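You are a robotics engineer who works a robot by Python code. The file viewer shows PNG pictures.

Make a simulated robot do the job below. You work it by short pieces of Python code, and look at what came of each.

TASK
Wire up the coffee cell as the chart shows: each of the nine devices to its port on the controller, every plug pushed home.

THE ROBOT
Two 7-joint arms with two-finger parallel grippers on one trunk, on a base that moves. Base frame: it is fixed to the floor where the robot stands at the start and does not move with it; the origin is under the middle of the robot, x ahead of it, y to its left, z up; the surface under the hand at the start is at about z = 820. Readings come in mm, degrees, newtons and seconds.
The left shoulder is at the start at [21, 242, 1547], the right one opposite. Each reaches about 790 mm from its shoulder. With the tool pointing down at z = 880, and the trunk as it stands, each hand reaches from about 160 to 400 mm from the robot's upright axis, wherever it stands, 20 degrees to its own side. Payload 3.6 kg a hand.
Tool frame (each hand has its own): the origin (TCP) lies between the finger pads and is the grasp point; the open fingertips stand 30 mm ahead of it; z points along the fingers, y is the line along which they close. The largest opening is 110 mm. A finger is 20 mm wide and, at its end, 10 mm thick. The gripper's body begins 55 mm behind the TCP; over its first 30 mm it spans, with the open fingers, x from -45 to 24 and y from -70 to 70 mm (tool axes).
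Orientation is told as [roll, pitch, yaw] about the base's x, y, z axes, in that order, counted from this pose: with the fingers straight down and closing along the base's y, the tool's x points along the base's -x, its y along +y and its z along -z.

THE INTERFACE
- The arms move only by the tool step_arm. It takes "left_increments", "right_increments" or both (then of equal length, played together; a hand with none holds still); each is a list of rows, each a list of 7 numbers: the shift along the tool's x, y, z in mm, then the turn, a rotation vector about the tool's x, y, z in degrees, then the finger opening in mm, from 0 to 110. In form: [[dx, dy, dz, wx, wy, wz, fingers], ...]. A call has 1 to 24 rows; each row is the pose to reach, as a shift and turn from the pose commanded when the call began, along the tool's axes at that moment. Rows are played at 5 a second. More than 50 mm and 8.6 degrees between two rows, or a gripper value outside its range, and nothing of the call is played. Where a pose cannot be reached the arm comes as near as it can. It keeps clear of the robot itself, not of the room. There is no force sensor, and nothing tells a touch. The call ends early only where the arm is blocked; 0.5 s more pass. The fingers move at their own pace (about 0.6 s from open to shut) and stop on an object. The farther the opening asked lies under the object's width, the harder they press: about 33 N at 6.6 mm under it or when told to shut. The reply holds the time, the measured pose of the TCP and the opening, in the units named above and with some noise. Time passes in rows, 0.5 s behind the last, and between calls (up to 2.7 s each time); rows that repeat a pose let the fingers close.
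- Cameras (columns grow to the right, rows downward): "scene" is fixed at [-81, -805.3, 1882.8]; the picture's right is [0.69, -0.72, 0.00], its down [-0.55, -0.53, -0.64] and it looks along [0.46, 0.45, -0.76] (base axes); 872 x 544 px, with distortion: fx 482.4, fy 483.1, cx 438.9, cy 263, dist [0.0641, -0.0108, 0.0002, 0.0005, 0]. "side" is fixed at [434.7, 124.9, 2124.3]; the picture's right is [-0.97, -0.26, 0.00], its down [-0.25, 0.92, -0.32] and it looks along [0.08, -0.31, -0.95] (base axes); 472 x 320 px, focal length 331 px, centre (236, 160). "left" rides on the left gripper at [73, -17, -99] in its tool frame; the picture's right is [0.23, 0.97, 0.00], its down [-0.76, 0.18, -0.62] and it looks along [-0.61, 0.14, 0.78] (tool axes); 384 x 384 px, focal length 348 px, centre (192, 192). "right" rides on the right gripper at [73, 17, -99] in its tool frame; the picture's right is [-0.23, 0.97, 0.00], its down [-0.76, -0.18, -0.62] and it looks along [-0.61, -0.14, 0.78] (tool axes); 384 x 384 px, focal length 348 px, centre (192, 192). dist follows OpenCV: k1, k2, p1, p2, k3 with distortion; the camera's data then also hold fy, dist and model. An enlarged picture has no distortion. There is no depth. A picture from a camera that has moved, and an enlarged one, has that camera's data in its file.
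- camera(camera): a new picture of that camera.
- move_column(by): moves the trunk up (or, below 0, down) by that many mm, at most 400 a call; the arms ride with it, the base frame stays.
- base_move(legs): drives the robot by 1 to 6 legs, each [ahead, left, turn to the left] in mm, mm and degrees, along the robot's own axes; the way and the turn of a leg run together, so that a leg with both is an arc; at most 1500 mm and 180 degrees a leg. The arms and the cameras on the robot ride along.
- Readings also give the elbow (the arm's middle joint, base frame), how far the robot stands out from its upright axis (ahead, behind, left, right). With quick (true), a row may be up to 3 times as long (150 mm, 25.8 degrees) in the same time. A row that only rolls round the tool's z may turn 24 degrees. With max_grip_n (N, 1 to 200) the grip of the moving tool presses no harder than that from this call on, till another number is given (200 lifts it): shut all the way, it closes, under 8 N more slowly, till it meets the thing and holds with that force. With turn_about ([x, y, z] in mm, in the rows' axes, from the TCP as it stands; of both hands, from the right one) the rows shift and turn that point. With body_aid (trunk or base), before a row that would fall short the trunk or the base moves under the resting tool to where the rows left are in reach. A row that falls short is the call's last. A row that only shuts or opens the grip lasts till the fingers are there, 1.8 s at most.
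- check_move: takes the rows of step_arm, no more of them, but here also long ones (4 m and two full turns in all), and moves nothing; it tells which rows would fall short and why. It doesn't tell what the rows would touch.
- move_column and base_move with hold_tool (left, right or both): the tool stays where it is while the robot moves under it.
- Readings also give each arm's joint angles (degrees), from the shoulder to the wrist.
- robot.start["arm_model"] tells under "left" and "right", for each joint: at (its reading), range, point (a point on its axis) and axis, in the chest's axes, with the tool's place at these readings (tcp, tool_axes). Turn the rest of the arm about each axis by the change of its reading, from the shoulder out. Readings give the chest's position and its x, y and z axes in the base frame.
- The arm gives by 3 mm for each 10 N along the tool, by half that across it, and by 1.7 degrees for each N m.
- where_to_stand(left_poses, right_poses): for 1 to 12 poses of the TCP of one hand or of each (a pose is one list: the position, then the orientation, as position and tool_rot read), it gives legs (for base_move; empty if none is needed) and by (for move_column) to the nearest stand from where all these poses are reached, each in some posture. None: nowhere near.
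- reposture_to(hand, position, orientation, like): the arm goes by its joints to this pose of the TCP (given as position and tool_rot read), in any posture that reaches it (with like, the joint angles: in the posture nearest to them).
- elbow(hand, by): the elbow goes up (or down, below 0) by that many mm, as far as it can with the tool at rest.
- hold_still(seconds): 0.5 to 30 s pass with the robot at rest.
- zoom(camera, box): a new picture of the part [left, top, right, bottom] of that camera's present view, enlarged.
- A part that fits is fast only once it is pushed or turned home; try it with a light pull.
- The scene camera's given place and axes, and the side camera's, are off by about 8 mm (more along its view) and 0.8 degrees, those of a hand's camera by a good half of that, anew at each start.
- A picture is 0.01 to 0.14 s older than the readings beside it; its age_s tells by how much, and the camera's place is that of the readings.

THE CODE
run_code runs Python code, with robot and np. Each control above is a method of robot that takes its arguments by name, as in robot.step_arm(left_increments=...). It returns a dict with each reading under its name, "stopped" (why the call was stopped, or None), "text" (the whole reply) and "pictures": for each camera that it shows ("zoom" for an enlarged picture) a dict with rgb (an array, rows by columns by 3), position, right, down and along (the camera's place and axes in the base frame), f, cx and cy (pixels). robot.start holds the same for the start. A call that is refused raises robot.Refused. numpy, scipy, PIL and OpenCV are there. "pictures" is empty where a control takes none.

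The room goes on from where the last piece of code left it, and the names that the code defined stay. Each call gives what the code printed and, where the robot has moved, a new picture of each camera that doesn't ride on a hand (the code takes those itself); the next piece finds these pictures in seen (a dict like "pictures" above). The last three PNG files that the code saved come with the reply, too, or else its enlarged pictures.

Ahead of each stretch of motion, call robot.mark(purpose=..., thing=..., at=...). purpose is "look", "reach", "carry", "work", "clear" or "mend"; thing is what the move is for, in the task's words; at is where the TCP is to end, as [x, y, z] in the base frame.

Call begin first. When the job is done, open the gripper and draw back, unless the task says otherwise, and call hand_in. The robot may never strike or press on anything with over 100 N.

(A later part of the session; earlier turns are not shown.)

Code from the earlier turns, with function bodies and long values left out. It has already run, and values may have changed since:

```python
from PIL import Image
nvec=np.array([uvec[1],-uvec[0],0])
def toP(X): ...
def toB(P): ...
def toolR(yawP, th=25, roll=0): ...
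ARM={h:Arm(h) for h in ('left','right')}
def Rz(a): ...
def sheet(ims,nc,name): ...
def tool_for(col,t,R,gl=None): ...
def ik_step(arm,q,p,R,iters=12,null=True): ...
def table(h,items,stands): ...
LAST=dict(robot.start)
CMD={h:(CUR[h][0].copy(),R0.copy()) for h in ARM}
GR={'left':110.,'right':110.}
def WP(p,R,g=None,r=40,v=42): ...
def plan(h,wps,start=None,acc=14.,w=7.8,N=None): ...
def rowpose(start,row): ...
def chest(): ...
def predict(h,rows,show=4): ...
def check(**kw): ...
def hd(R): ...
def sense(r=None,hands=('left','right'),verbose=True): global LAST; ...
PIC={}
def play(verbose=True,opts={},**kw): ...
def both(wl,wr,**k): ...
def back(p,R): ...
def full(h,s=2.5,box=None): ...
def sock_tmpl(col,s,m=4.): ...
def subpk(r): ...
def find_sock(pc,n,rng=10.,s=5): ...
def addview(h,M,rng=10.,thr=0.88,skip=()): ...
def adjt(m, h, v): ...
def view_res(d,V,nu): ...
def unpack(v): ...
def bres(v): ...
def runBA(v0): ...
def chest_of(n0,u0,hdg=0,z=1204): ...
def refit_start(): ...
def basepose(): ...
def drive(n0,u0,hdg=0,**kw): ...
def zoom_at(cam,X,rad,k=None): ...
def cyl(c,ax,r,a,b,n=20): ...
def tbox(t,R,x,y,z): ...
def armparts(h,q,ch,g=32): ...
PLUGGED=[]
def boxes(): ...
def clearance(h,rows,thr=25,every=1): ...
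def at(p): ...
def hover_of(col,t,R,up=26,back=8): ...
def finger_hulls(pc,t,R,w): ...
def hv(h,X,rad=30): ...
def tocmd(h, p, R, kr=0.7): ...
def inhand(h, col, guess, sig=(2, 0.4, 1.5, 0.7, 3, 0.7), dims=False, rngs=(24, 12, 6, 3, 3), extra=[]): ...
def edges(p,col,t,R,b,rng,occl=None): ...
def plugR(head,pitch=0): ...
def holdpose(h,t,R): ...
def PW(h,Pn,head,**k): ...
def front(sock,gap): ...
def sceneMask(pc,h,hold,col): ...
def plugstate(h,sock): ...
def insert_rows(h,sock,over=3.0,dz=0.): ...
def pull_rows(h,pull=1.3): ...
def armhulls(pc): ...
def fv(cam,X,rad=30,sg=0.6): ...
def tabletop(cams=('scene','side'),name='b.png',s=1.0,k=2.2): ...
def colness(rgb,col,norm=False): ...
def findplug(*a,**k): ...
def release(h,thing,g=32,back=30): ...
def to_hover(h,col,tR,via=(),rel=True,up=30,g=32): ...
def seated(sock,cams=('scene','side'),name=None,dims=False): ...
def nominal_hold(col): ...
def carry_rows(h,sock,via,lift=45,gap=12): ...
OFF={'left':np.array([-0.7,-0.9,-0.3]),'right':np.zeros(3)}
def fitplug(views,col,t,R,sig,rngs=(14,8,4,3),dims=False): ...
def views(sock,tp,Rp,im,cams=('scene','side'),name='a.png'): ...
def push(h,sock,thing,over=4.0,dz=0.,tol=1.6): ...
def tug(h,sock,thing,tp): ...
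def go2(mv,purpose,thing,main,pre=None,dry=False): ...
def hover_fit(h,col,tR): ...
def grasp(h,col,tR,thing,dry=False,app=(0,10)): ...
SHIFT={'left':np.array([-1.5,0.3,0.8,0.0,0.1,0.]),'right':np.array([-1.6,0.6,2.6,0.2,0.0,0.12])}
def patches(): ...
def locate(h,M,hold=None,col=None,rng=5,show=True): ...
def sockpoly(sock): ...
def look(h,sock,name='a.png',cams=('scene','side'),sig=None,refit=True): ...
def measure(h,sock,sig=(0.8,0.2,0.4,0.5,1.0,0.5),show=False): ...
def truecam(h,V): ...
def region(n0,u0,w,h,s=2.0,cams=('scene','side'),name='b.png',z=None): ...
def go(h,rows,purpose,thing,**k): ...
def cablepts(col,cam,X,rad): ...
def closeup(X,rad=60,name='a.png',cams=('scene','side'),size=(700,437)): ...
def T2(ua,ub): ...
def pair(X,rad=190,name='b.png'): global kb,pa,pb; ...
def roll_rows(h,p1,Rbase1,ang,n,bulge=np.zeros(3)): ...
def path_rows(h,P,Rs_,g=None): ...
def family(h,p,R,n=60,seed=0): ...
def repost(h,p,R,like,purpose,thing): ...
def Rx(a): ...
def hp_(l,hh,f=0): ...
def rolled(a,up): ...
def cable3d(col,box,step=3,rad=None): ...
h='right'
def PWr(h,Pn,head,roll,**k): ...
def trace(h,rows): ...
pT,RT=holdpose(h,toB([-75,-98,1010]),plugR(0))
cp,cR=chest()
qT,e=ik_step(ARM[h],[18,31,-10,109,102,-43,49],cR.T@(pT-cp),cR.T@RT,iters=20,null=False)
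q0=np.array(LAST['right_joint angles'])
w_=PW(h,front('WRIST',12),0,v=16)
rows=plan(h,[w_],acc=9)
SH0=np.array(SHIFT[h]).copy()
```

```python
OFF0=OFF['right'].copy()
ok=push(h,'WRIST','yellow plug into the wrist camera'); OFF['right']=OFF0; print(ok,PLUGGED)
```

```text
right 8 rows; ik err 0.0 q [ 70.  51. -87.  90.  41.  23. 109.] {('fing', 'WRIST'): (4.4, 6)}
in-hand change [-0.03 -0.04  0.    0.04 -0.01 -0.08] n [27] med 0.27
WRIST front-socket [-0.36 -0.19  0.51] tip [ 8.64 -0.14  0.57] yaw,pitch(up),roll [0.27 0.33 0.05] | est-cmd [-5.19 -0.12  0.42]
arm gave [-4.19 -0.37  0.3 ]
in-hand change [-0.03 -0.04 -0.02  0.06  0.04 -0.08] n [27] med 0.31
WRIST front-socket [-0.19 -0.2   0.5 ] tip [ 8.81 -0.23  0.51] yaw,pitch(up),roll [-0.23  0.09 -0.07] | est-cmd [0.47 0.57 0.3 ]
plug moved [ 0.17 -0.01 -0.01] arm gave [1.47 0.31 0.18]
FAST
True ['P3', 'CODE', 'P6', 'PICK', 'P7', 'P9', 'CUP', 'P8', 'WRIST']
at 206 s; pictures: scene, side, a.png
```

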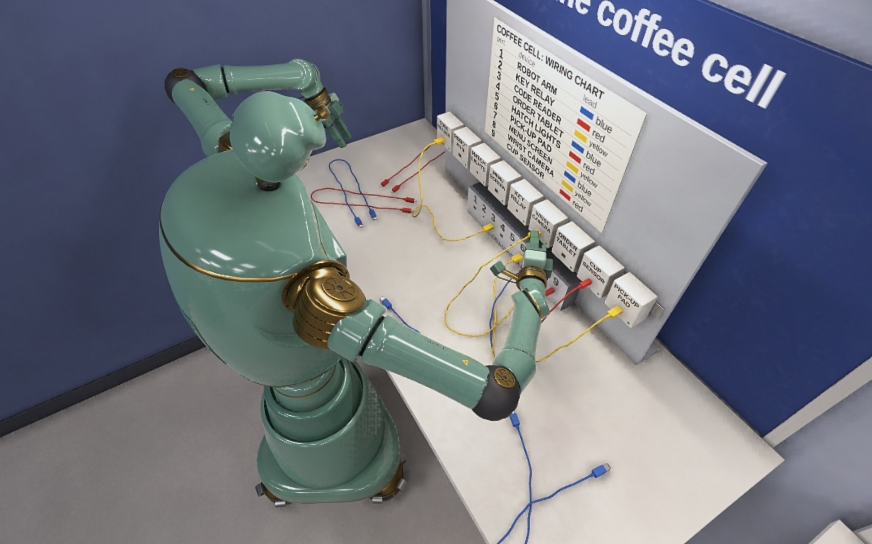

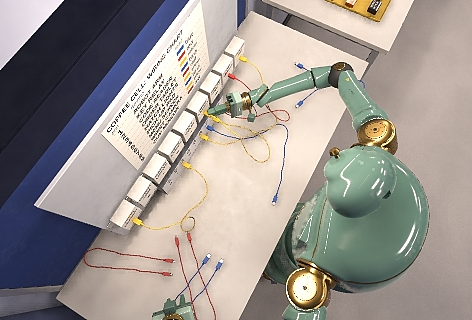

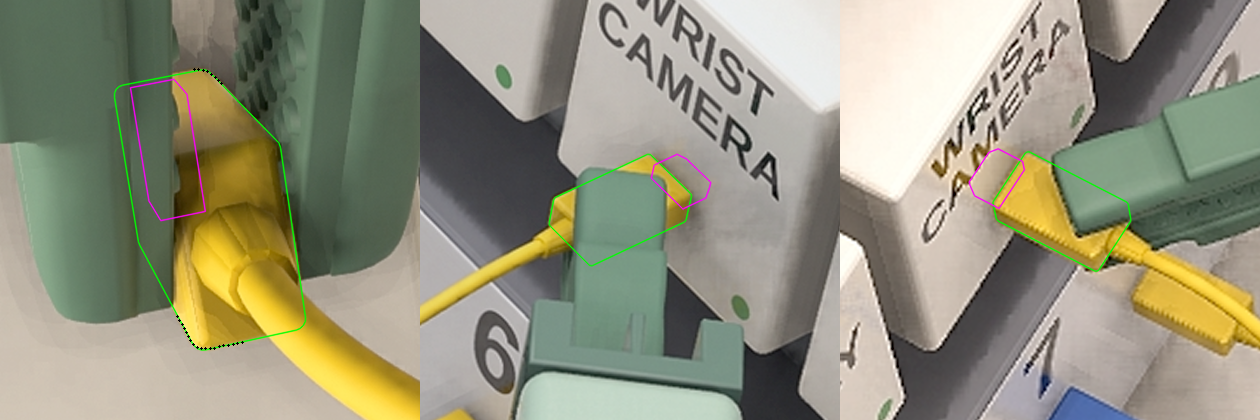

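```python
tR0=findplug('b',(-282,-402),78,cams=('side',))
hp,hR=hover_of('b',*tR0)
p,R=CMD[h]; pre,w0=release(h,'',26,back=35)
wp1=WP(p-R[:,2]*60-nvec*70+[0,0,25],R,v=36)
rows1=np.vstack([pre,plan(h,[w0,wp1])]); clearance(h,rows1,30)
q0=np.array(LAST['right_joint angles']); cp,cR=chest()
for row in rows1:
    p_,R_=rowpose(CMD[h],row); q0,e=ik_step(ARM[h],q0,cR.T@(p_-cp),cR.T@R_,iters=6,null=False)
print(q0)
pT=hp+[0,0,50]
qT,e=ik_step(ARM[h],[-8,64,9,96,120,-99,-55],cR.T@(pT-cp),cR.T@hR,iters=20,null=False); print(qT,e)
def jpath(q0,qT):
    for a in np.linspace(0,1,9):
        q=q0+(qT-q0)*a; p_,R_,P,A=ARM[h].fk(q,True); print(np.round(toP(cp+cR@p_)),np.round(hd(cR@R_)),np.round(toP(cp+cR@P[3])),np.round(toP(cp+cR@P[5])))
jpath(q0,qT)
tabletop()
```

```text
plug front [-280.15 -386.87  827.32] heading,pitch,roll [74.06  0.01 -0.02] n [51] med 0.17
right 7 rows; ik err 0.0 q [ 55.  73. -76. 117.  50.  21.  97.] {('fing', 'WRIST'): (10.0, 0), ('fing', 'plugWRIST'): (-6.3, 0)}
[ 53.79  73.32 -73.62 116.84  48.52  20.4   98.02]
[-25.51  69.63  30.73 104.05 126.65 -98.8  -42.25] 2.510747178300266e-13
[-146. -161. 1031.] [-41.  -0.  90.] [-481. -479. 1127.] [-270. -305. 1031.]
[-125. -192. 1005.] [-46.  15.  80.] [-490. -479. 1117.] [-264. -317. 1036.]
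[-117. -227.  978.] [-42.  29.  68.] [-502. -479. 1108.] [-261. -333. 1041.]
[-123. -263.  952.] [-30.  38.  51.] [-515. -480. 1101.] [-261. -354. 1046.]
[-142. -298.  931.] [-9. 41. 32.] [-531. -481. 1097.] [-264. -379. 1053.]
[-171. -332.  917.] [13. 38. 16.] [-548. -482. 1095.] [-270. -407. 1061.]
[-207. -363.  912.] [33. 33.  7.] [-565. -483. 1096.] [-281. -437. 1071.]
[-248. -392.  916.] [53. 28.  2.] [-583. -485. 1101.] [-295. -468. 1084.]
[-290. -421.  929.] [74. 25. -0.] [-601. -486. 1109.] [-312. -498. 1101.]
at 206 s; pictures: b.png
```

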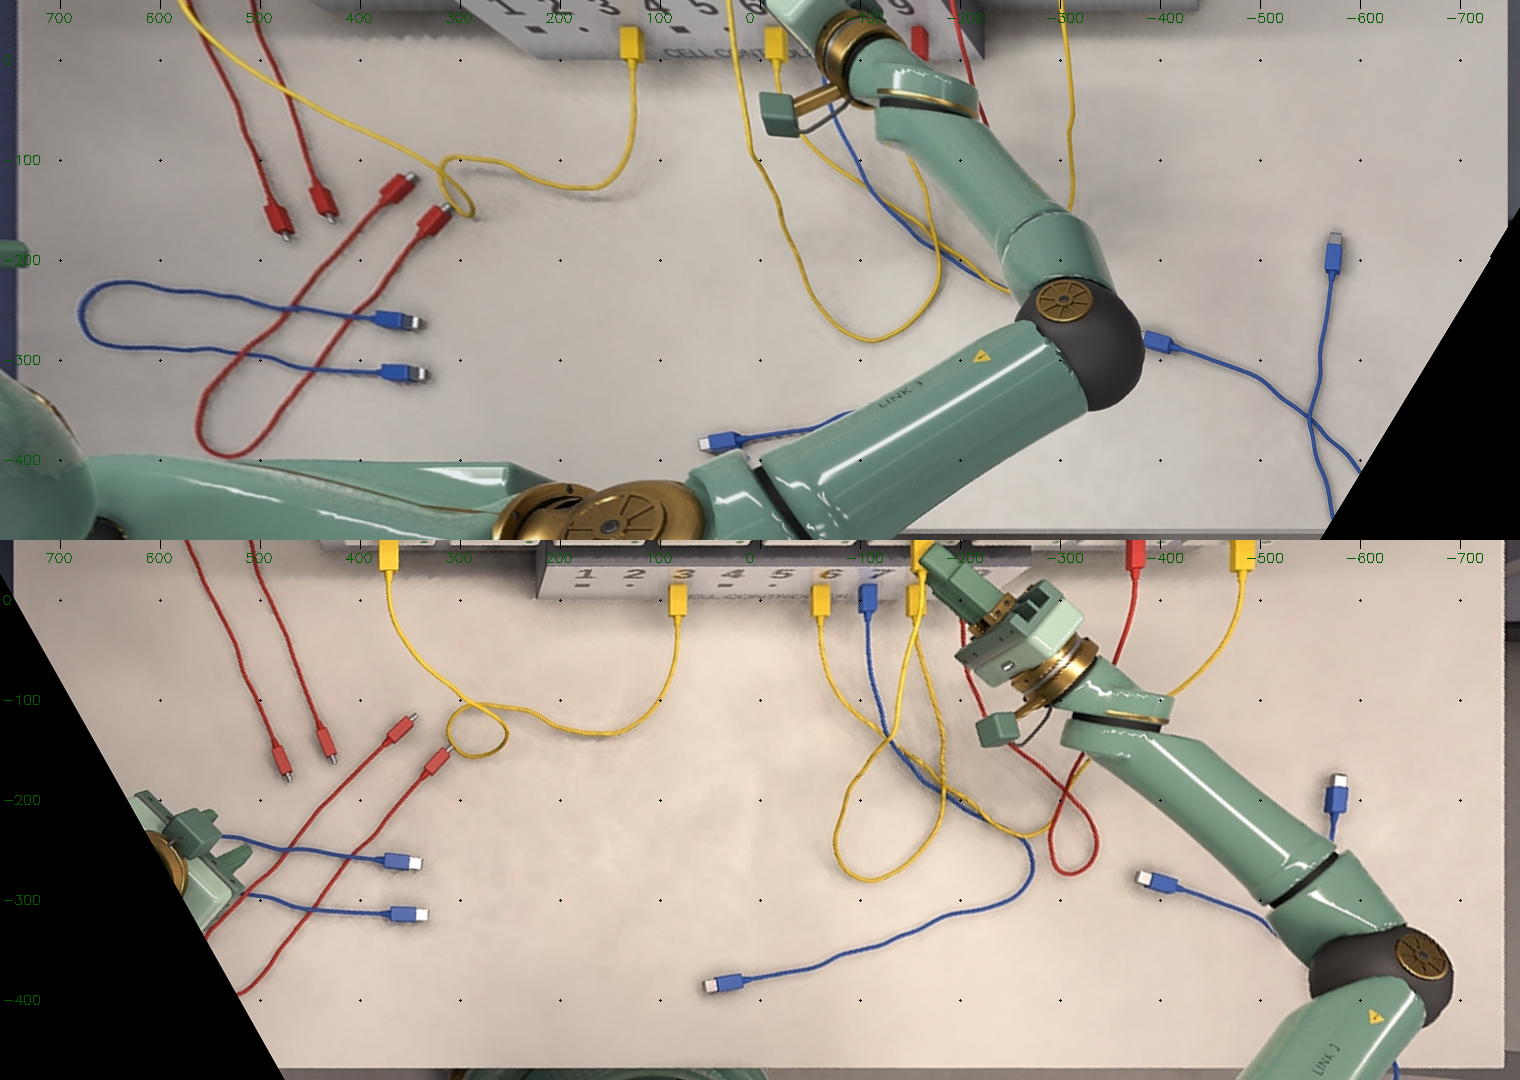

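```python
tR0=findplug('b',(-198,-574),-3,cams=('scene',))
hp,hR=hover_of('b',*tR0); gp,gR=tool_for('b',*tR0)
for q,el,m in family('right',gp,gR,60)[:5]: print('  ',np.round(q),np.round(el),round(m))
GR[h]=0.
p,R=CMD[h]; pre,w0=release(h,'',26,back=35)
wp1=WP(toB([-235,-235,1060]),toolR(0,36,72),v=44)
rows1=np.vstack([pre,plan(h,[w0,wp1])]); clearance(h,rows1,30); print(check(right=rows1))
q0=np.array(LAST['right_joint angles'])
for row in rows1:
    p_,R_=rowpose(CMD[h],row); q0,e=ik_step(ARM[h],q0,cR.T@(p_-cp),cR.T@R_,iters=6,null=False)
print(q0)
pT=hp+[0,0,55]
qT,e=ik_step(ARM[h],[-5,55,22,75,100,-90,10],cR.T@(pT-cp),cR.T@hR,iters=20,null=False); print(qT,e)
jpath(q0,qT)
```

```text
plug front [-187.73 -575.3   827.32] heading,pitch,roll [-6.15 -0.01 -0.03] n [145] med 0.15
   [  2.  54.  18.  80.  82. -82.  10.] [-560. -448. 1026.] 64
   [ -4.  77.  -6.  80.  96. -53.  10.] [-556. -492. 1126.] 62
   [ -4.  69.   4.  80.  91. -63.  11.] [-564. -481. 1091.] 62
   [ 66.  87. -91.  80. 106. -38.   6.] [-532. -498. 1178.] 56
   [  27.   25.   49.   80.   57. -114.   -5.] [-463. -341.  950.] 48
right 10 rows; ik err 0.0 q [ 67.  99. -83. 129.  -2.  23. 141.] {('fing', 'WRIST'): (10.0, 0), ('fing', 'plugWRIST'): (-6.3, 0)}
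every row is in reach
[ 81.74  99.2  -96.33 129.34  -9.72  23.34 148.79]
[ -7.14  64.3   26.41  88.65  93.15 -87.7   19.1 ] 2.553345012333525e-13
[-235. -235. 1060.] [-35.  10.  75.] [-592. -501. 1205.] [-347. -381. 1107.]
[-171. -269. 1076.] [-43.  28.  74.] [-566. -501. 1205.] [-314. -385. 1122.]
[-119. -307. 1088.] [-51.  43.  71.] [-544. -500. 1197.] [-285. -388. 1133.]
[ -83. -351. 1091.] [-55.  53.  64.] [-528. -498. 1181.] [-261. -393. 1141.]
[ -66. -400. 1078.] [-49.  59.  47.] [-519. -495. 1161.] [-244. -406. 1144.]
[ -72. -451. 1050.] [-34.  58.  23.] [-519. -491. 1137.] [-237. -430. 1142.]
[-102. -499. 1011.] [-21.  49.   6.] [-529. -486. 1113.] [-241. -465. 1135.]
[-153. -539.  969.] [-13.  36.  -1.] [-549. -481. 1092.] [-262. -511. 1122.]
[-223. -572.  934.] [-6. 25. -0.] [-577. -475. 1076.] [-303. -563. 1106.]
at 206 s; pictures: scene, side, 1411_zoom.png
```

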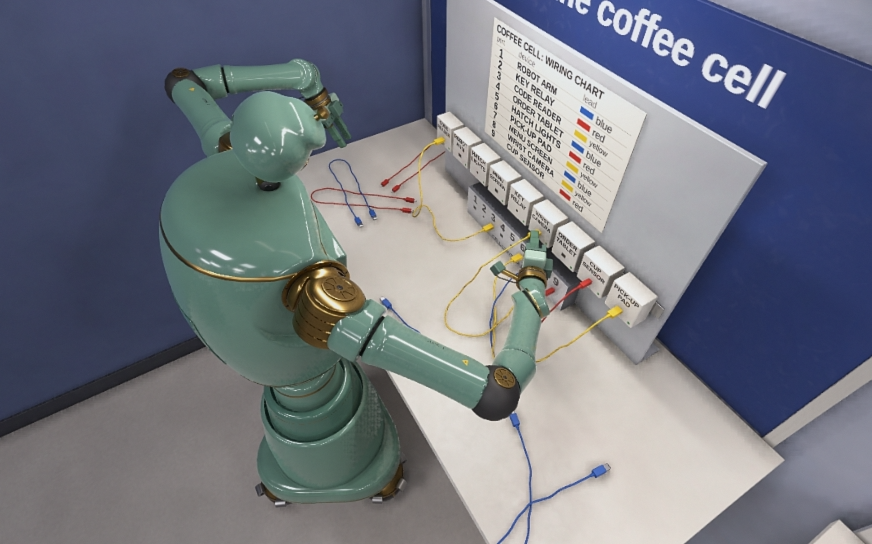

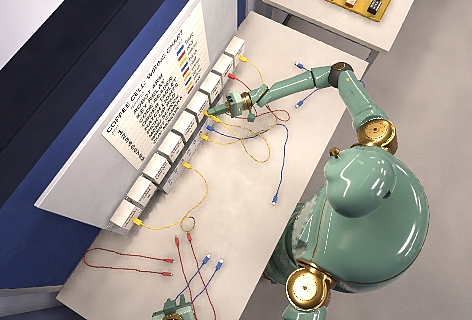

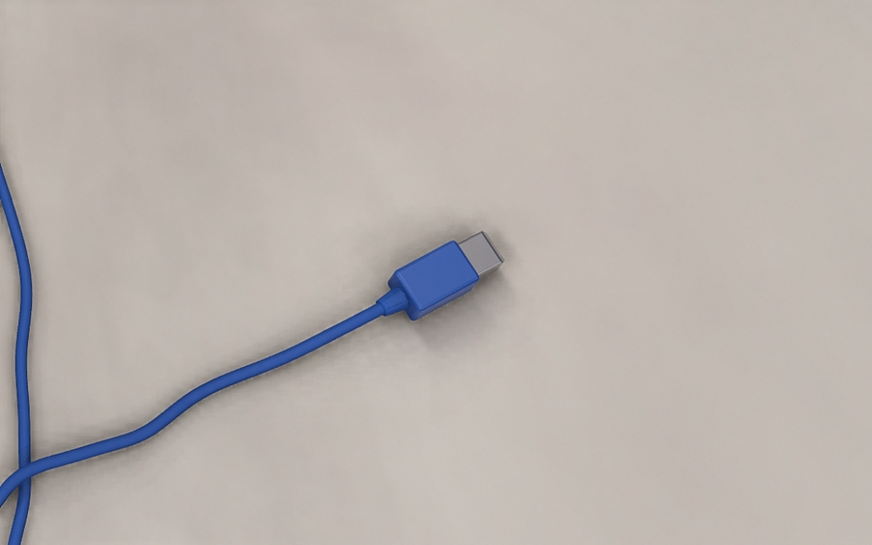

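```python
def endq(h,rows,null=False):
    q=np.array(LAST[h+'_joint angles'])
    for row in rows:
        p_,R_=rowpose(CMD[h],row); q,e=ik_step(ARM[h],q,cR.T@(p_-cp),cR.T@R_,iters=6,null=null)
    return q
for P_ in ([-250,-200,1040],[-280,-260,1050],[-270,-320,1030]):
  for hd_ in (-30,-15,0):
    for rl in (60,90):
        GR[h]=26.; rows1=plan(h,[w0,WP(toB(P_),toolR(hd_,40,rl),v=44)]); q0=endq(h,rows1)
        T_=np.array([toP(cp+cR@ARM[h].fk(q0+(qT-q0)*a)[0]) for a in np.linspace(0,1,15)])
        print(P_,hd_,rl,np.round(q0),'max n',T_[:,0].max().round(),'at',np.round(T_[T_[:,0].argmax()]),'min z',T_[:,2].min().round())
```

```text
[-250, -200, 1040] -30 60 [-23.  53.  12. 142.  34. -61. 125.] max n -206.0 at [-206. -432.  918.] min z 915.0
[-250, -200, 1040] -30 90 [-25.  24.  13. 142.  50. -28.  85.] max n -205.0 at [-205. -407.  881.] min z 881.0
[-250, -200, 1040] -15 60 [-38.  70.  26. 142.  41. -34. 114.] max n -182.0 at [-182. -430.  971.] min z 934.0
[-250, -200, 1040] -15 90 [  4.  94. -42. 140.  83.  45.  44.] max n -135.0 at [-135. -386.  968.] min z 934.0
[-250, -200, 1040] 0 60 [ 51.  98. -70. 141.  52.  -2.  92.] max n -115.0 at [-115. -384. 1008.] min z 934.0
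[-250, -200, 1040] 0 90 [ 45.  93. -77. 132.  46.  36.  88.] max n -104.0 at [-104. -376.  981.] min z 934.0
[-280, -260, 1050] -30 60 [-51.  49.  44. 142.  49. -42. 107.] max n -222.0 at [-222. -561.  930.] min z 926.0
[-280, -260, 1050] -30 90 [ -9. 110. -46. 142.  79.  79.  32.] max n -134.0 at [-134. -385.  972.] min z 934.0
[-280, -260, 1050] -15 60 [-64.  60.  56. 142.  79. -24.  72.] max n -214.0 at [-214. -510.  949.] min z 934.0
[-280, -260, 1050] -15 90 [ 25. 107. -71. 138.  62.  55.  63.] max n -123.0 at [-123. -399.  973.] min z 934.0
[-280, -260, 1050] 0 60 [ 68. 111. -87. 138. -14.  17. 146.] max n -85.0 at [ -85. -440. 1071.] min z 934.0
[-280, -260, 1050] 0 90 [ 51. 104. -86. 128.  29.  49.  98.] max n -97.0 at [ -97. -404. 1000.] min z 934.0
[-270, -320, 1030] -30 60 [-56.  52.  49. 142.  60. -29.  90.] max n -217.0 at [-217. -517.  937.] min z 933.0
[-270, -320, 1030] -30 90 [ 12. 108. -65. 134.  71.  70.  49.] max n -128.0 at [-128. -401.  962.] min z 934.0
[-270, -320, 1030] -15 60 [ 45. 115. -77. 135.  60.  20.  75.] max n -122.0 at [-122. -433.  996.] min z 934.0
[-270, -320, 1030] -15 90 [ 37. 106. -81. 125.  47.  58.  79.] max n -111.0 at [-111. -408.  973.] min z 934.0
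[-270, -320, 1030] 0 60 [ 74. 111. -94. 125. -16.  31. 138.] max n -76.0 at [ -76. -466. 1069.] min z 934.0
[-270, -320, 1030] 0 90 [ 56. 103. -92. 115.  18.  60. 105.] max n -84.0 at [ -84. -442. 1000.] min z 934.0
at 206 s; pictures: none, as the robot has not moved
```

```python
GR[h]=0.
rows=to_hover(h,'b',tR0,via=[WP(toB([-150,-175,1035]),toolR(-14,40,70),r=40,v=36),WP(toB([-225,-330,1035]),toolR(-16,30,22),r=70,v=46)],rel=True,up=35,g=30)
print(len(rows)); trace(h,rows); print(check(right=rows[:24]))
```

```text
21
[ 68.  53. -84.  92.  40.  22. 110.] [-384. -419. 1099.] [-161. -260. 1006.] 0.0
[ 68.  54. -84.  93.  40.  22. 109.] [-389. -423. 1101.] [-166. -265. 1006.] 0.0
[ 67.  58. -84.  97.  41.  21. 108.] [-404. -436. 1106.] [-182. -278. 1010.] 0.0
[ 59.  63. -74. 106.  50.  10. 100.] [-436. -454. 1105.] [-214. -284. 1028.] 0.0
[ 36.  63. -45. 116.  59.  -8.  92.] [-477. -458. 1073.] [-247. -283. 1050.] 0.0
[ 22.  63. -28. 124.  53. -22. 100.] [-507. -459. 1057.] [-278. -283. 1071.] 0.0
[ 16.  68. -21. 130.  52. -29. 105.] [-525. -473. 1079.] [-301. -291. 1093.] 0.0
[ 14.  77. -19. 132.  56. -31. 105.] [-535. -491. 1128.] [-312. -307. 1115.] 0.0
[ 12.  89. -19. 133.  62. -29. 101.] [-541. -500. 1187.] [-318. -324. 1135.] 0.0
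[ 12.  99. -20. 133.  67. -26.  97.] [-546. -498. 1245.] [-323. -338. 1153.] 0.0
[ 11. 109. -22. 133.  74. -24.  90.] [-549. -487. 1294.] [-327. -351. 1168.] 0.0
[ 11. 116. -25. 131.  81. -23.  79.] [-551. -474. 1328.] [-329. -368. 1176.] 0.0
[ 11. 118. -29. 127.  90. -23.  65.] [-552. -469. 1339.] [-328. -393. 1173.] 0.0
[ 12. 116. -33. 122.  97. -25.  52.] [-555. -475. 1326.] [-324. -422. 1160.] 0.0
[ 15. 112. -36. 116. 102. -29.  41.] [-559. -484. 1305.] [-319. -452. 1146.] 0.0
[ 17. 108. -39. 109. 105. -33.  31.] [-560. -491. 1284.] [-315. -482. 1131.] 0.0
[ 18. 104. -41. 102. 108. -36.  23.] [-559. -495. 1262.] [-310. -512. 1115.] 0.0
[ 19. 100. -42.  94. 110. -40.  15.] [-556. -499. 1239.] [-306. -541. 1099.] 0.0
[ 20.  95. -42.  87. 109. -42.   9.] [-551. -501. 1216.] [-303. -560. 1079.] 0.0
[ 20.  92. -42.  85. 107. -41.   8.] [-548. -501. 1200.] [-303. -563. 1059.] 0.0
[ 20.  91. -43.  84. 106. -40.   8.] [-547. -500. 1194.] [-303. -563. 1051.] 0.0
every row is in reach
at 206 s; pictures: scene, side
```

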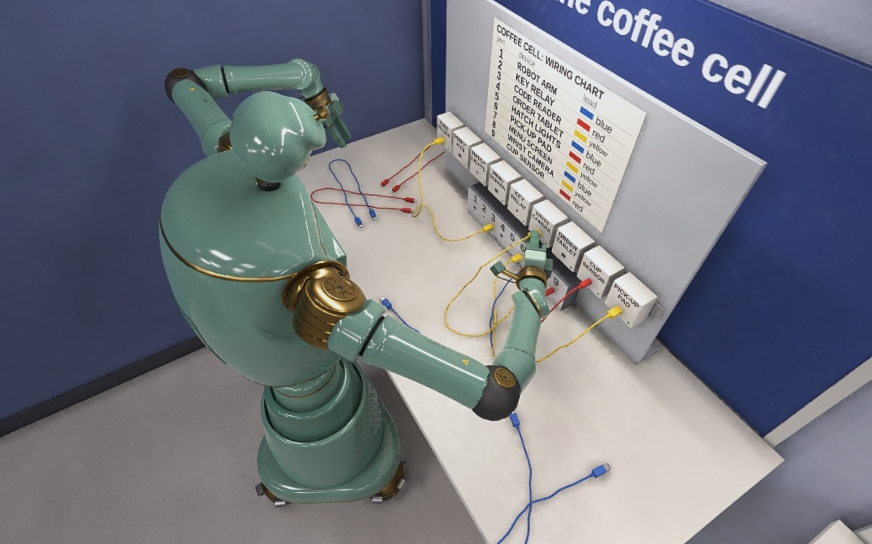

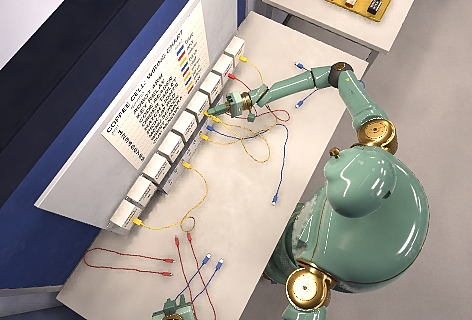

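```python
go(h,rows,'reach','blue plug for the order tablet')
ims=seated('WRIST')+seated('P8')
tR,im=hover_fit(h,'b',tR0); sheet(ims+[im],5,'a.png')
```

```text
right 22 rows; ik err 0.0 q [ 20.  91. -43.  84. 106. -40.   8.] {('fing', 'WRIST'): (10.0, 0), ('fing', 'plugWRIST'): (-6.3, 0)}
right at [-224.78 -570.91  880.47] [-6.08 25.03  0.06] | cam-cmd [-1.87  1.1   1.17] [ 0.06 -0.07  0.1 ] | read-cmd [-0.79 -0.01  1.01] w 30.0 q [ 23.  92. -46.  85. 106. -41.   9.] elbow [-550. -503. 1192.]
WRIST seat offset [-0.07 -0.02  0.33  0.89 -0.47 -0.02  0.    0.    0.  ] sd [0.12 0.15 0.22] n [129, 88]
P8 seat offset [-0.13 -0.31  0.35 -0.54 -0.46  0.39  0.   -0.    0.  ] sd [0.13 0.14 0.25] n [121, 74]
hover fit (plug frame) [ 0.46 -2.32 -0.05 -0.11 -0.48  0.09] n [154] 0.28
at 211 s; pictures: scene, side
```

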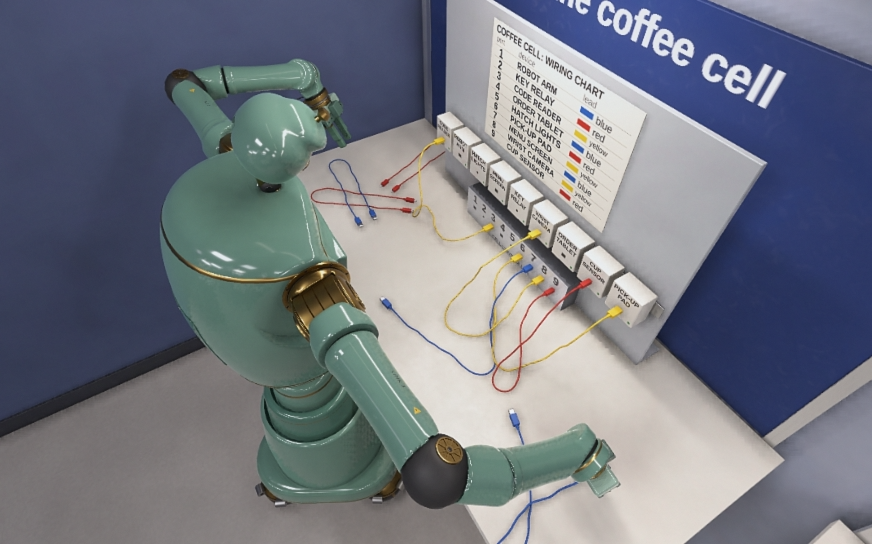

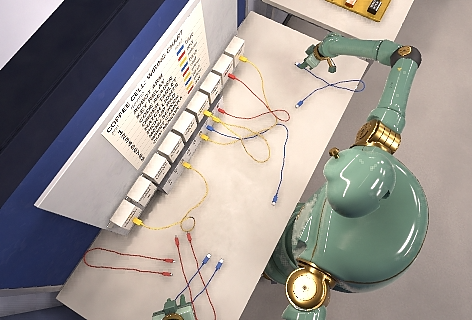

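```python
im=grasp(h,'b',tR,'blue plug for the order tablet')
rows=carry_rows(h,'ORDER',[PW(h,[-165,-500,990],8,r=70,v=44),PW(h,[-115,-290,1050],8,r=60,v=44),PW(h,[-75,-198,1022],1,r=25,v=34)],lift=50)
go(h,rows,'carry','blue plug for the order tablet')
tp,Rp=look(h,'ORDER')
```

```text
right 6 rows; ik err 0.0 q [ 23.  85. -43.  79. 104. -43.   7.] {('fing', 'table'): (-0.8, 3)}
right at [-213.45 -574.97  851.71] [-6.06 25.1   0.04] | cam-cmd [-0.85  0.66  0.15] [ 0.04 -0.16  0.08] | read-cmd [-0.44 -1.52 -1.06] w 13.7 q [ 24.  85. -44.  79. 104. -42.   7.] elbow [-541. -500. 1160.]
hold vs nominal [-0.34 -0.02  0.63 -0.18 -0.51  0.37] n [39] 0.53
right 18 rows; ik err 0.0 q [  81.   43.  -66.   97.   94. -106.   82.] {('fing', 'table'): (7.2, 0)}
right at [ -47.48 -184.54 1029.01] [-0.4  24.63  0.1 ] | cam-cmd [ 1.56  0.52 -1.12] [-0.12 -0.12  0.01] | read-cmd [ 1.37  1.03 -0.73] w 13.7 q [  69.   37.  -49.   96.   91. -119.   82.] elbow [-330. -356. 1093.]
locate [('WRISTled', 0.99), ('WRISTt2', 0.99), ('ORDERt2', 0.99), ('CUPt1', 0.99), ('CUPt2', 0.98), ('P7d', 1.0), ('P8d', 0.98), ('P9d', 0.98)] shift(n,u,z) [-1.52  0.92  1.48] [0.17 0.17 0.06] sd [0.1  0.11 0.06] res 1.1
in-hand change [ 0.12  0.08 -0.1  -0.14 -0.18  0.24] n [39] med 0.54
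ORDER front-socket [-22.28  -0.1   -1.08] tip [-9.28 -0.02 -1.05] yaw,pitch(up),roll [ 0.32  0.11 -0.1 ] | est-cmd [-0.12  1.72  0.35]
at 217 s; pictures: scene, side, a.png
```

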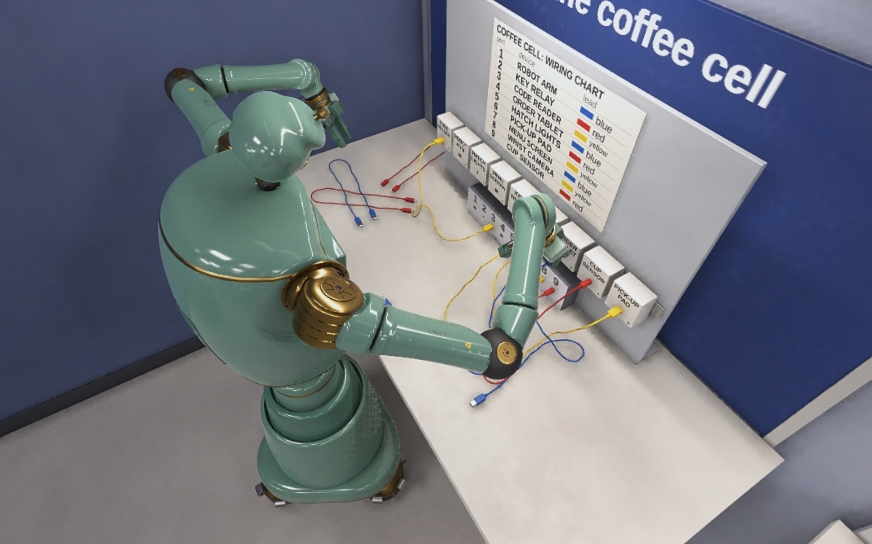

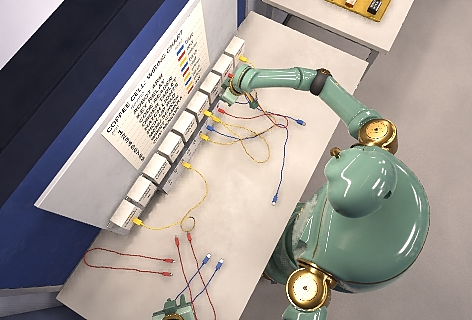

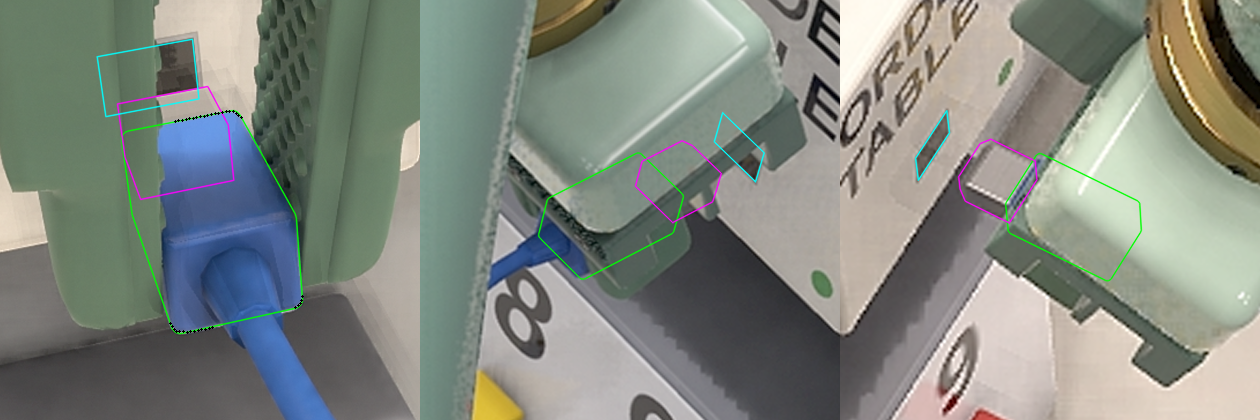

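```python
ok=push(h,'ORDER','blue plug into the order tablet')
region(-40,-120,420,400,2.0,name='b.png')
```

```text
right 8 rows; ik err 0.0 q [  81.   39.  -64.   89.   92. -105.   77.] {('fing', 'ORDER'): (1.2, 7)}
in-hand change [ 0.07 -0.   -0.11 -0.03  0.01  0.18] n [39] med 0.48
ORDER front-socket [-0.39 -0.24  0.08] tip [12.61 -0.14 -0.04] yaw,pitch(up),roll [ 0.43 -0.5  -0.17] | est-cmd [-4.34  1.44  0.77]
arm gave [-4.23 -0.28  0.42]
in-hand change [ 0.05  0.   -0.11 -0.02 -0.01  0.16] n [39] med 0.39
ORDER front-socket [-0.17 -0.24 -0.07] tip [12.83 -0.16  0.01] yaw,pitch(up),roll [ 0.37  0.31 -0.05] | est-cmd [ 1.26  1.66 -0.16]
plug moved [ 0.22 -0.01 -0.14] arm gave [ 1.37 -0.05 -0.51]
FAST
at 219 s; pictures: scene, side, a.png, b.png
```

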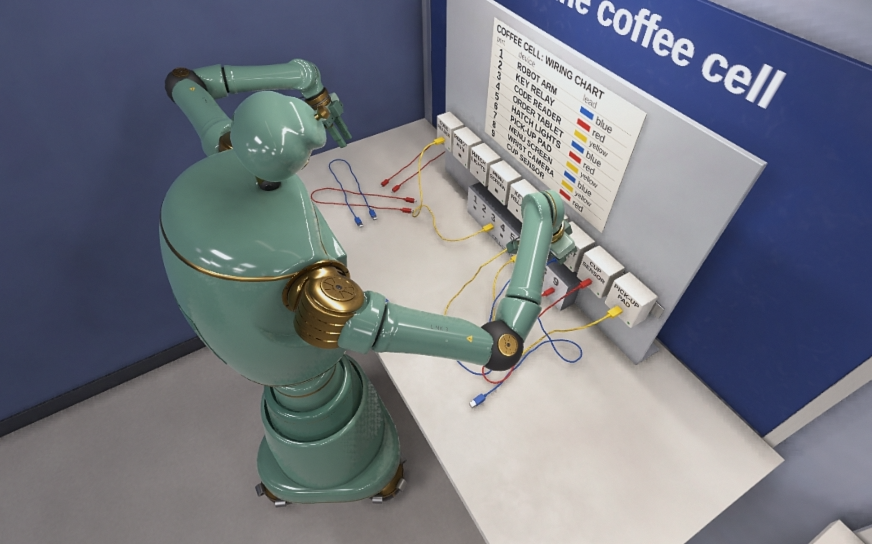

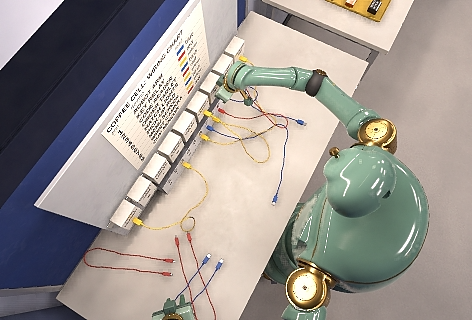

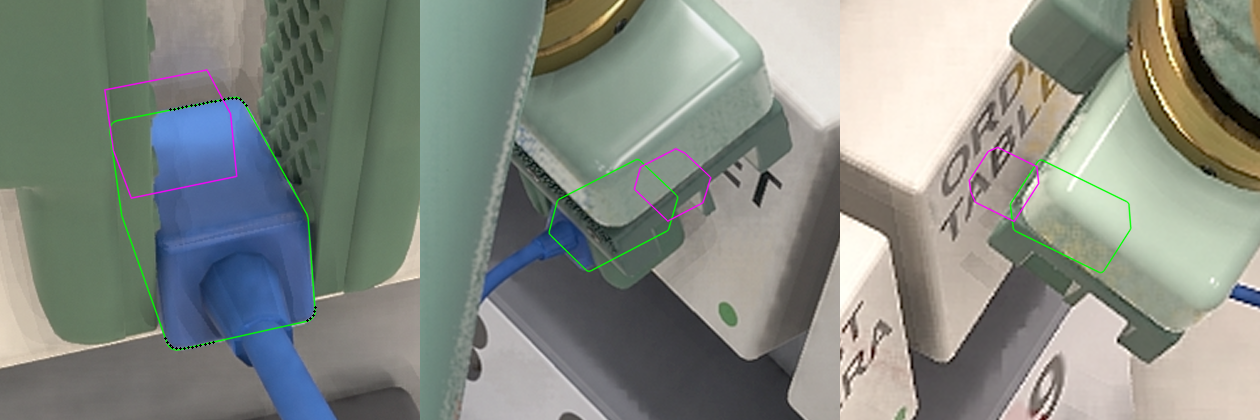

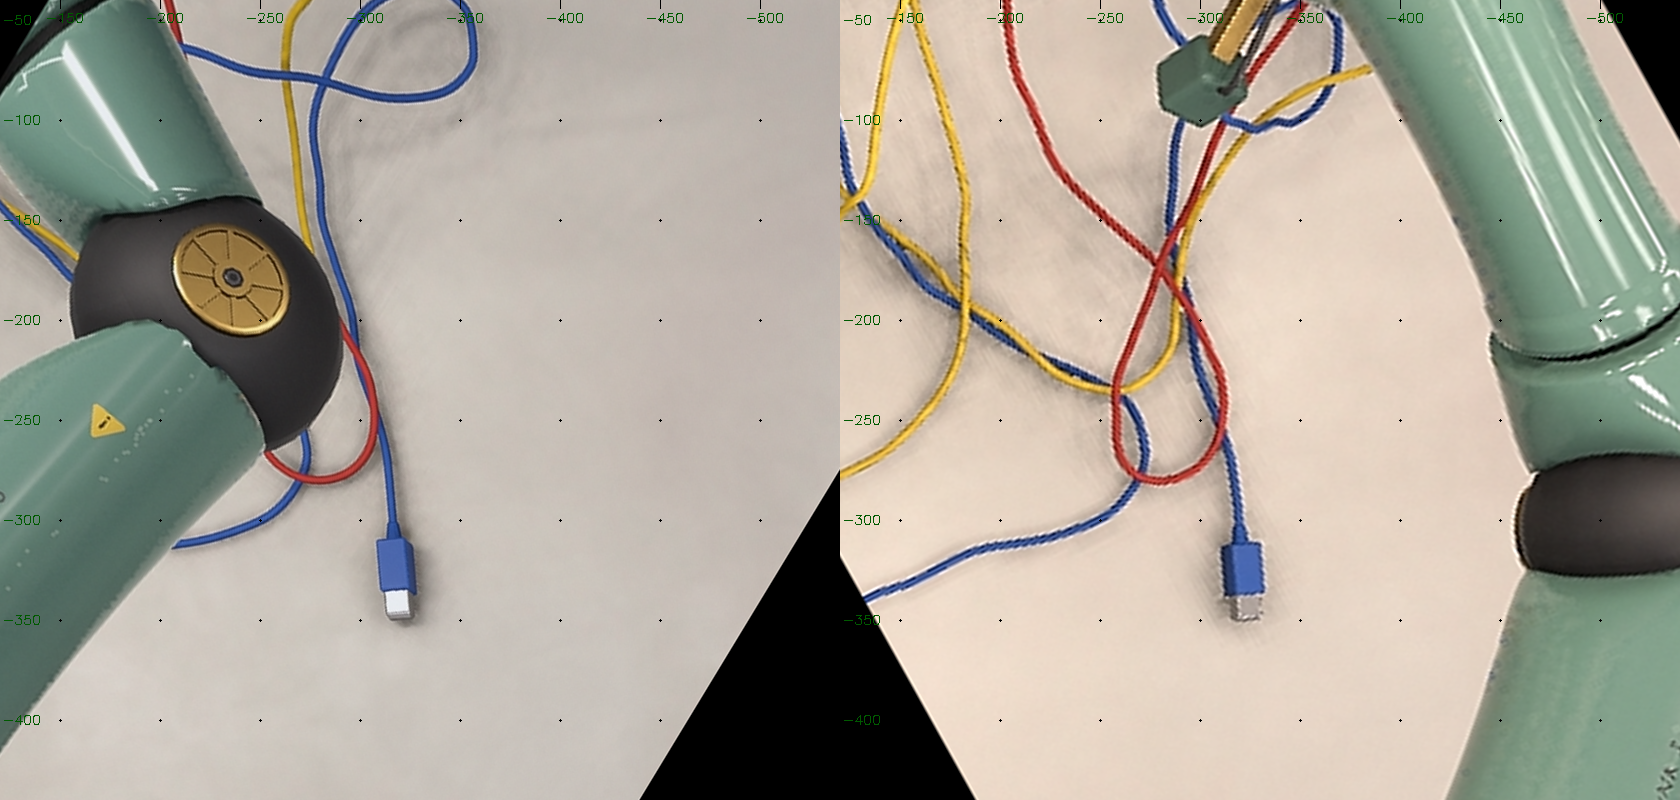

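```python
tR0=findplug('b',(-322,-319),183,name='a.png')
rows=to_hover(h,'b',tR0,via=[WP(toB([-120,-195,1085]),toolR(25,22),r=50,v=44),WP(toB([-270,-290,1010]),toolR(130,18),r=70,v=46)],rel=True,up=40,g=30)
print(len(rows)); print(check(right=rows[:24])); trace(h,rows[::2])
```

```text
plug front [-337.49 -320.52  827.37] heading,pitch,roll [-175.24   -0.     -0.04] n [102, 54] med 0.13
58
every row is in reach
[  72.   36.  -51.   91.   90. -115.   79.] [-321. -353. 1106.] [-107. -186. 1205.] 0.0
[  76.   39.  -54.   95.   96. -117.   82.] [-324. -367. 1126.] [-122. -188. 1230.] 0.0
[  77.   47.  -54.  105.  107. -116.   72.] [-349. -403. 1140.] [-162. -211. 1250.] 0.0
[  76.   55.  -52.  111.  115. -112.   55.] [-378. -430. 1147.] [-190. -239. 1255.] 0.0
[  72.   60.  -50.  113.  120. -109.   34.] [-404. -448. 1145.] [-201. -267. 1245.] 0.0
[  69.   65.  -48.  114.  126. -108.   13.] [-426. -461. 1146.] [-209. -292. 1234.] 0.0
[  66.   68.  -48.  114.  132. -109.   -6.] [-444. -471. 1149.] [-214. -311. 1222.] 0.0
[  65.   71.  -49.  114.  137. -112.  -23.] [-458. -477. 1153.] [-219. -324. 1211.] 0.0
[  64.   74.  -52.  115.  141. -116.  -39.] [-470. -483. 1159.] [-226. -333. 1199.] 0.0
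[  59.   81.  -51.  120.  136. -105.  -42.] [-504. -494. 1174.] [-255. -348. 1185.] 0.0
[ 56.  86. -52. 123. 129. -93. -33.] [-525. -498. 1188.] [-274. -353. 1180.] 0.0
[ 54.  90. -52. 127. 122. -83. -22.] [-542. -501. 1202.] [-295. -353. 1175.] 0.0
[ 52.  94. -54. 131. 113. -74.  -8.] [-555. -501. 1214.] [-314. -348. 1169.] 0.0
[ 51.  96. -54. 135. 103. -69.  11.] [-563. -501. 1221.] [-330. -338. 1164.] 0.0
[ 49.  96. -55. 139.  93. -69.  33.] [-564. -501. 1222.] [-344. -325. 1158.] 0.0
[ 48.  95. -55. 142.  85. -74.  57.] [-559. -501. 1217.] [-352. -309. 1153.] 0.0
[ 47.  92. -55. 142.  81. -83.  80.] [-547. -501. 1203.] [-350. -298. 1146.] 17.7
[ 47.  87. -55. 142.  82. -96. 103.] [-531. -499. 1184.] [-345. -282. 1139.] 25.2
[  48.   82.  -55.  142.   86. -110.  125.] [-512. -494. 1162.] [-339. -264. 1133.] 19.6
[  51.   77.  -58.  142.   93. -123.  148.] [-493. -487. 1145.] [-335. -245. 1130.] 3.8
[  58.   73.  -66.  140.  102. -133.  170.] [-473. -480. 1139.] [-322. -233. 1126.] 0.0
[  75.   71.  -84.  136.  109. -133.  170.] [-451. -475. 1157.] [-304. -229. 1121.] 52.6
[  89.   69.  -99.  132.  114. -130.  170.] [-433. -470. 1177.] [-286. -228. 1116.] 93.7
[ 101.   66. -114.  127.  117. -122.  170.] [-418. -463. 1201.] [-267. -233. 1111.] 123.5
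[ 113.   62. -128.  123.  120. -112.  170.] [-405. -455. 1229.] [-250. -243. 1106.] 143.4
[ 123.   57. -143.  119.  124.  -99.  170.] [-393. -441. 1262.] [-235. -259. 1102.] 153.8
[ 132.   50. -145.  117.  128.  -85.  170.] [-380. -418. 1302.] [-213. -240. 1148.] 253.1
[ 138.   44. -145.  118.  131.  -76.  170.] [-374. -393. 1338.] [-211. -207. 1189.] 366.6
[ 140.   37. -145.  121.  128.  -64.  170.] [-361. -363. 1360.] [-224. -169. 1195.] 459.4
at 219 s; pictures: scene, side, a.png
```

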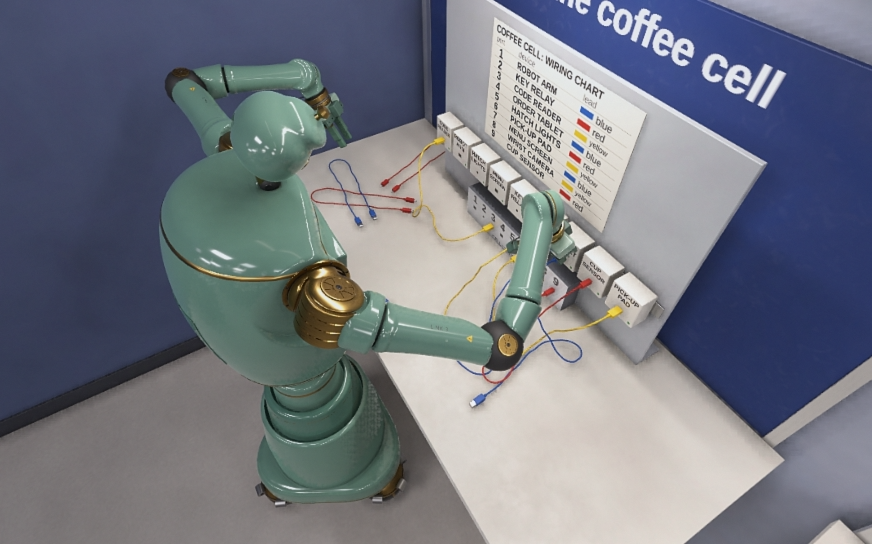

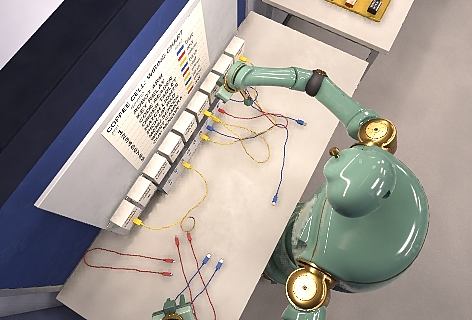

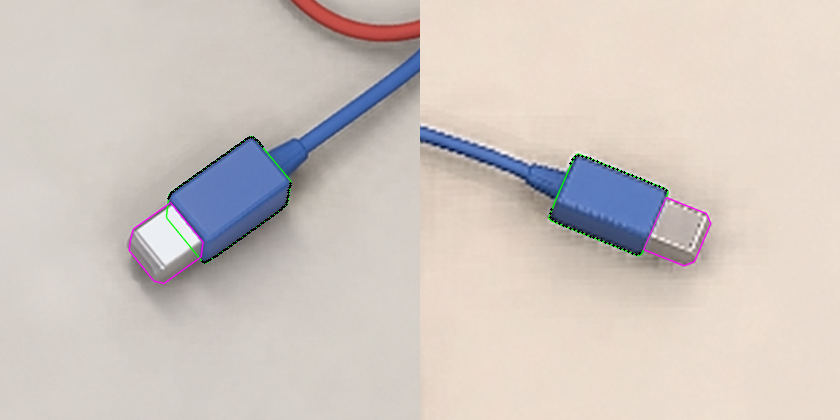

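```python
GR[h]=0.; pre,w0=release(h,'',30)
rows=np.vstack([pre,plan(h,[w0,WP(toB([-135,-200,1085]),toolR(30,22),r=50,v=44),WP(toB([-285,-285,1020]),toolR(105,20),v=46)],w=8.2)])
go(h,rows,'reach','blue plug for port 4',settle=False)
ims=seated('ORDER')
pair(toB([-150,-290,880]),170,'b.png')
```

```text
right 17 rows; ik err 0.0 q [  65.   85.  -57.  122.  139. -102.  -37.] {('fing', 'ORDER'): (6.7, 0), ('fing', 'plugORDER'): (-5.7, 0)}
Traceback (most recent call last):
  File "code127", line 4, in <module>
    go(h,rows,'reach','blue plug for port 4',settle=False)
    ~~^^^^^^^^^^^^^^^^^^^^^^^^^^^^^^^^^^^^^^^^^^^^^^^^^^^^
  File "code63", line 3, in go
    def go(h,rows,purpose,thing,**k): return _go(h,rows,'mend' if MEND[0] else purpose,thing,**k)
                                             ~~~^^^^^^^^^^^^^^^^^^^^^^^^^^^^^^^^^^^^^^^^^^^^^^^^^
  File "code33", line 21, in go
    return play(**{h:rows})
  File "code16", line 50, in play
    r=robot.step_arm(**{h+'_increments':np.round(v,3).tolist() for h,v in kw.items()},**opts)
Refused: row 9 steps farther than a row can; nothing moved
at 219 s; pictures: scene, side
```

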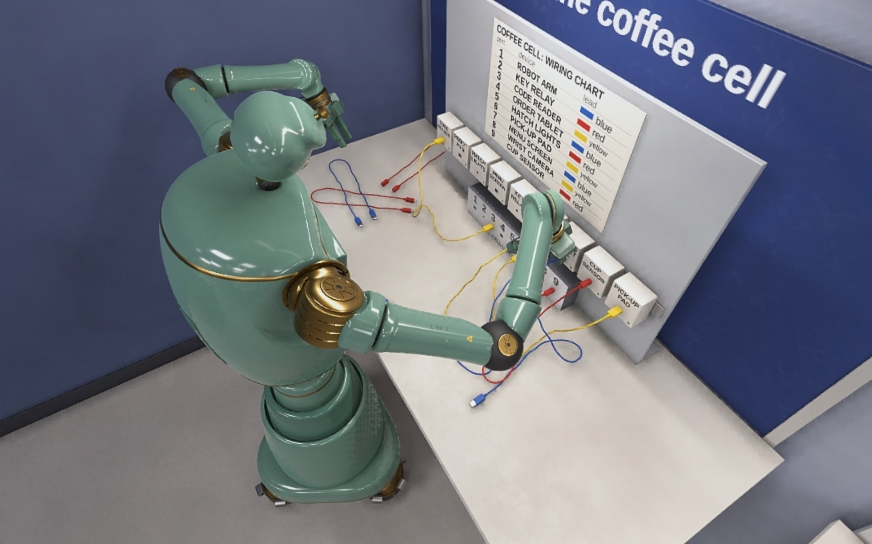

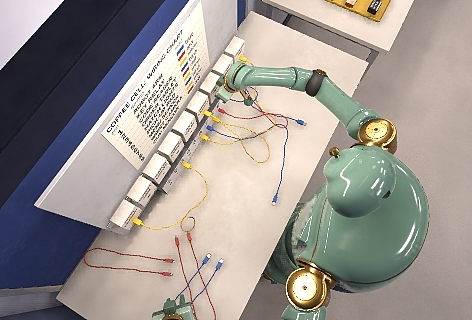

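```python
GR[h]=0.; pre,w0=release(h,'',30)
rows=np.vstack([pre,plan(h,[w0,WP(toB([-135,-200,1085]),toolR(30,22),r=50,v=44),WP(toB([-285,-285,1020]),toolR(105,20),v=45)])])
go(h,rows,'reach','blue plug for port 4',settle=False)
ims=seated('ORDER')
pair(toB([-150,-290,880]),170,'b.png')
```

```text
right 18 rows; ik err 0.0 q [  66.   85.  -58.  122.  139. -102.  -37.] {('fing', 'ORDER'): (6.7, 0), ('fing', 'plugORDER'): (-5.7, 0)}
right at [-284.58 -284.93 1019.41] [105.17  20.19  -0.12] | cam-cmd [ 0.42 -0.03 -0.59] [ 0.19 -0.11  0.13] | read-cmd [-0.46 -0.33  0.6 ] w 29.8 q [  27.   71.   -9.  122.  144. -126.  -21.] elbow [-510. -486. 1111.]
ORDER seat offset [-1.09 -0.05  0.16  0.29  0.43 -0.06  0.    0.    0.  ] sd [0.11 0.13 0.22] n [123, 78]
at 224 s; pictures: scene, side, b.png
```

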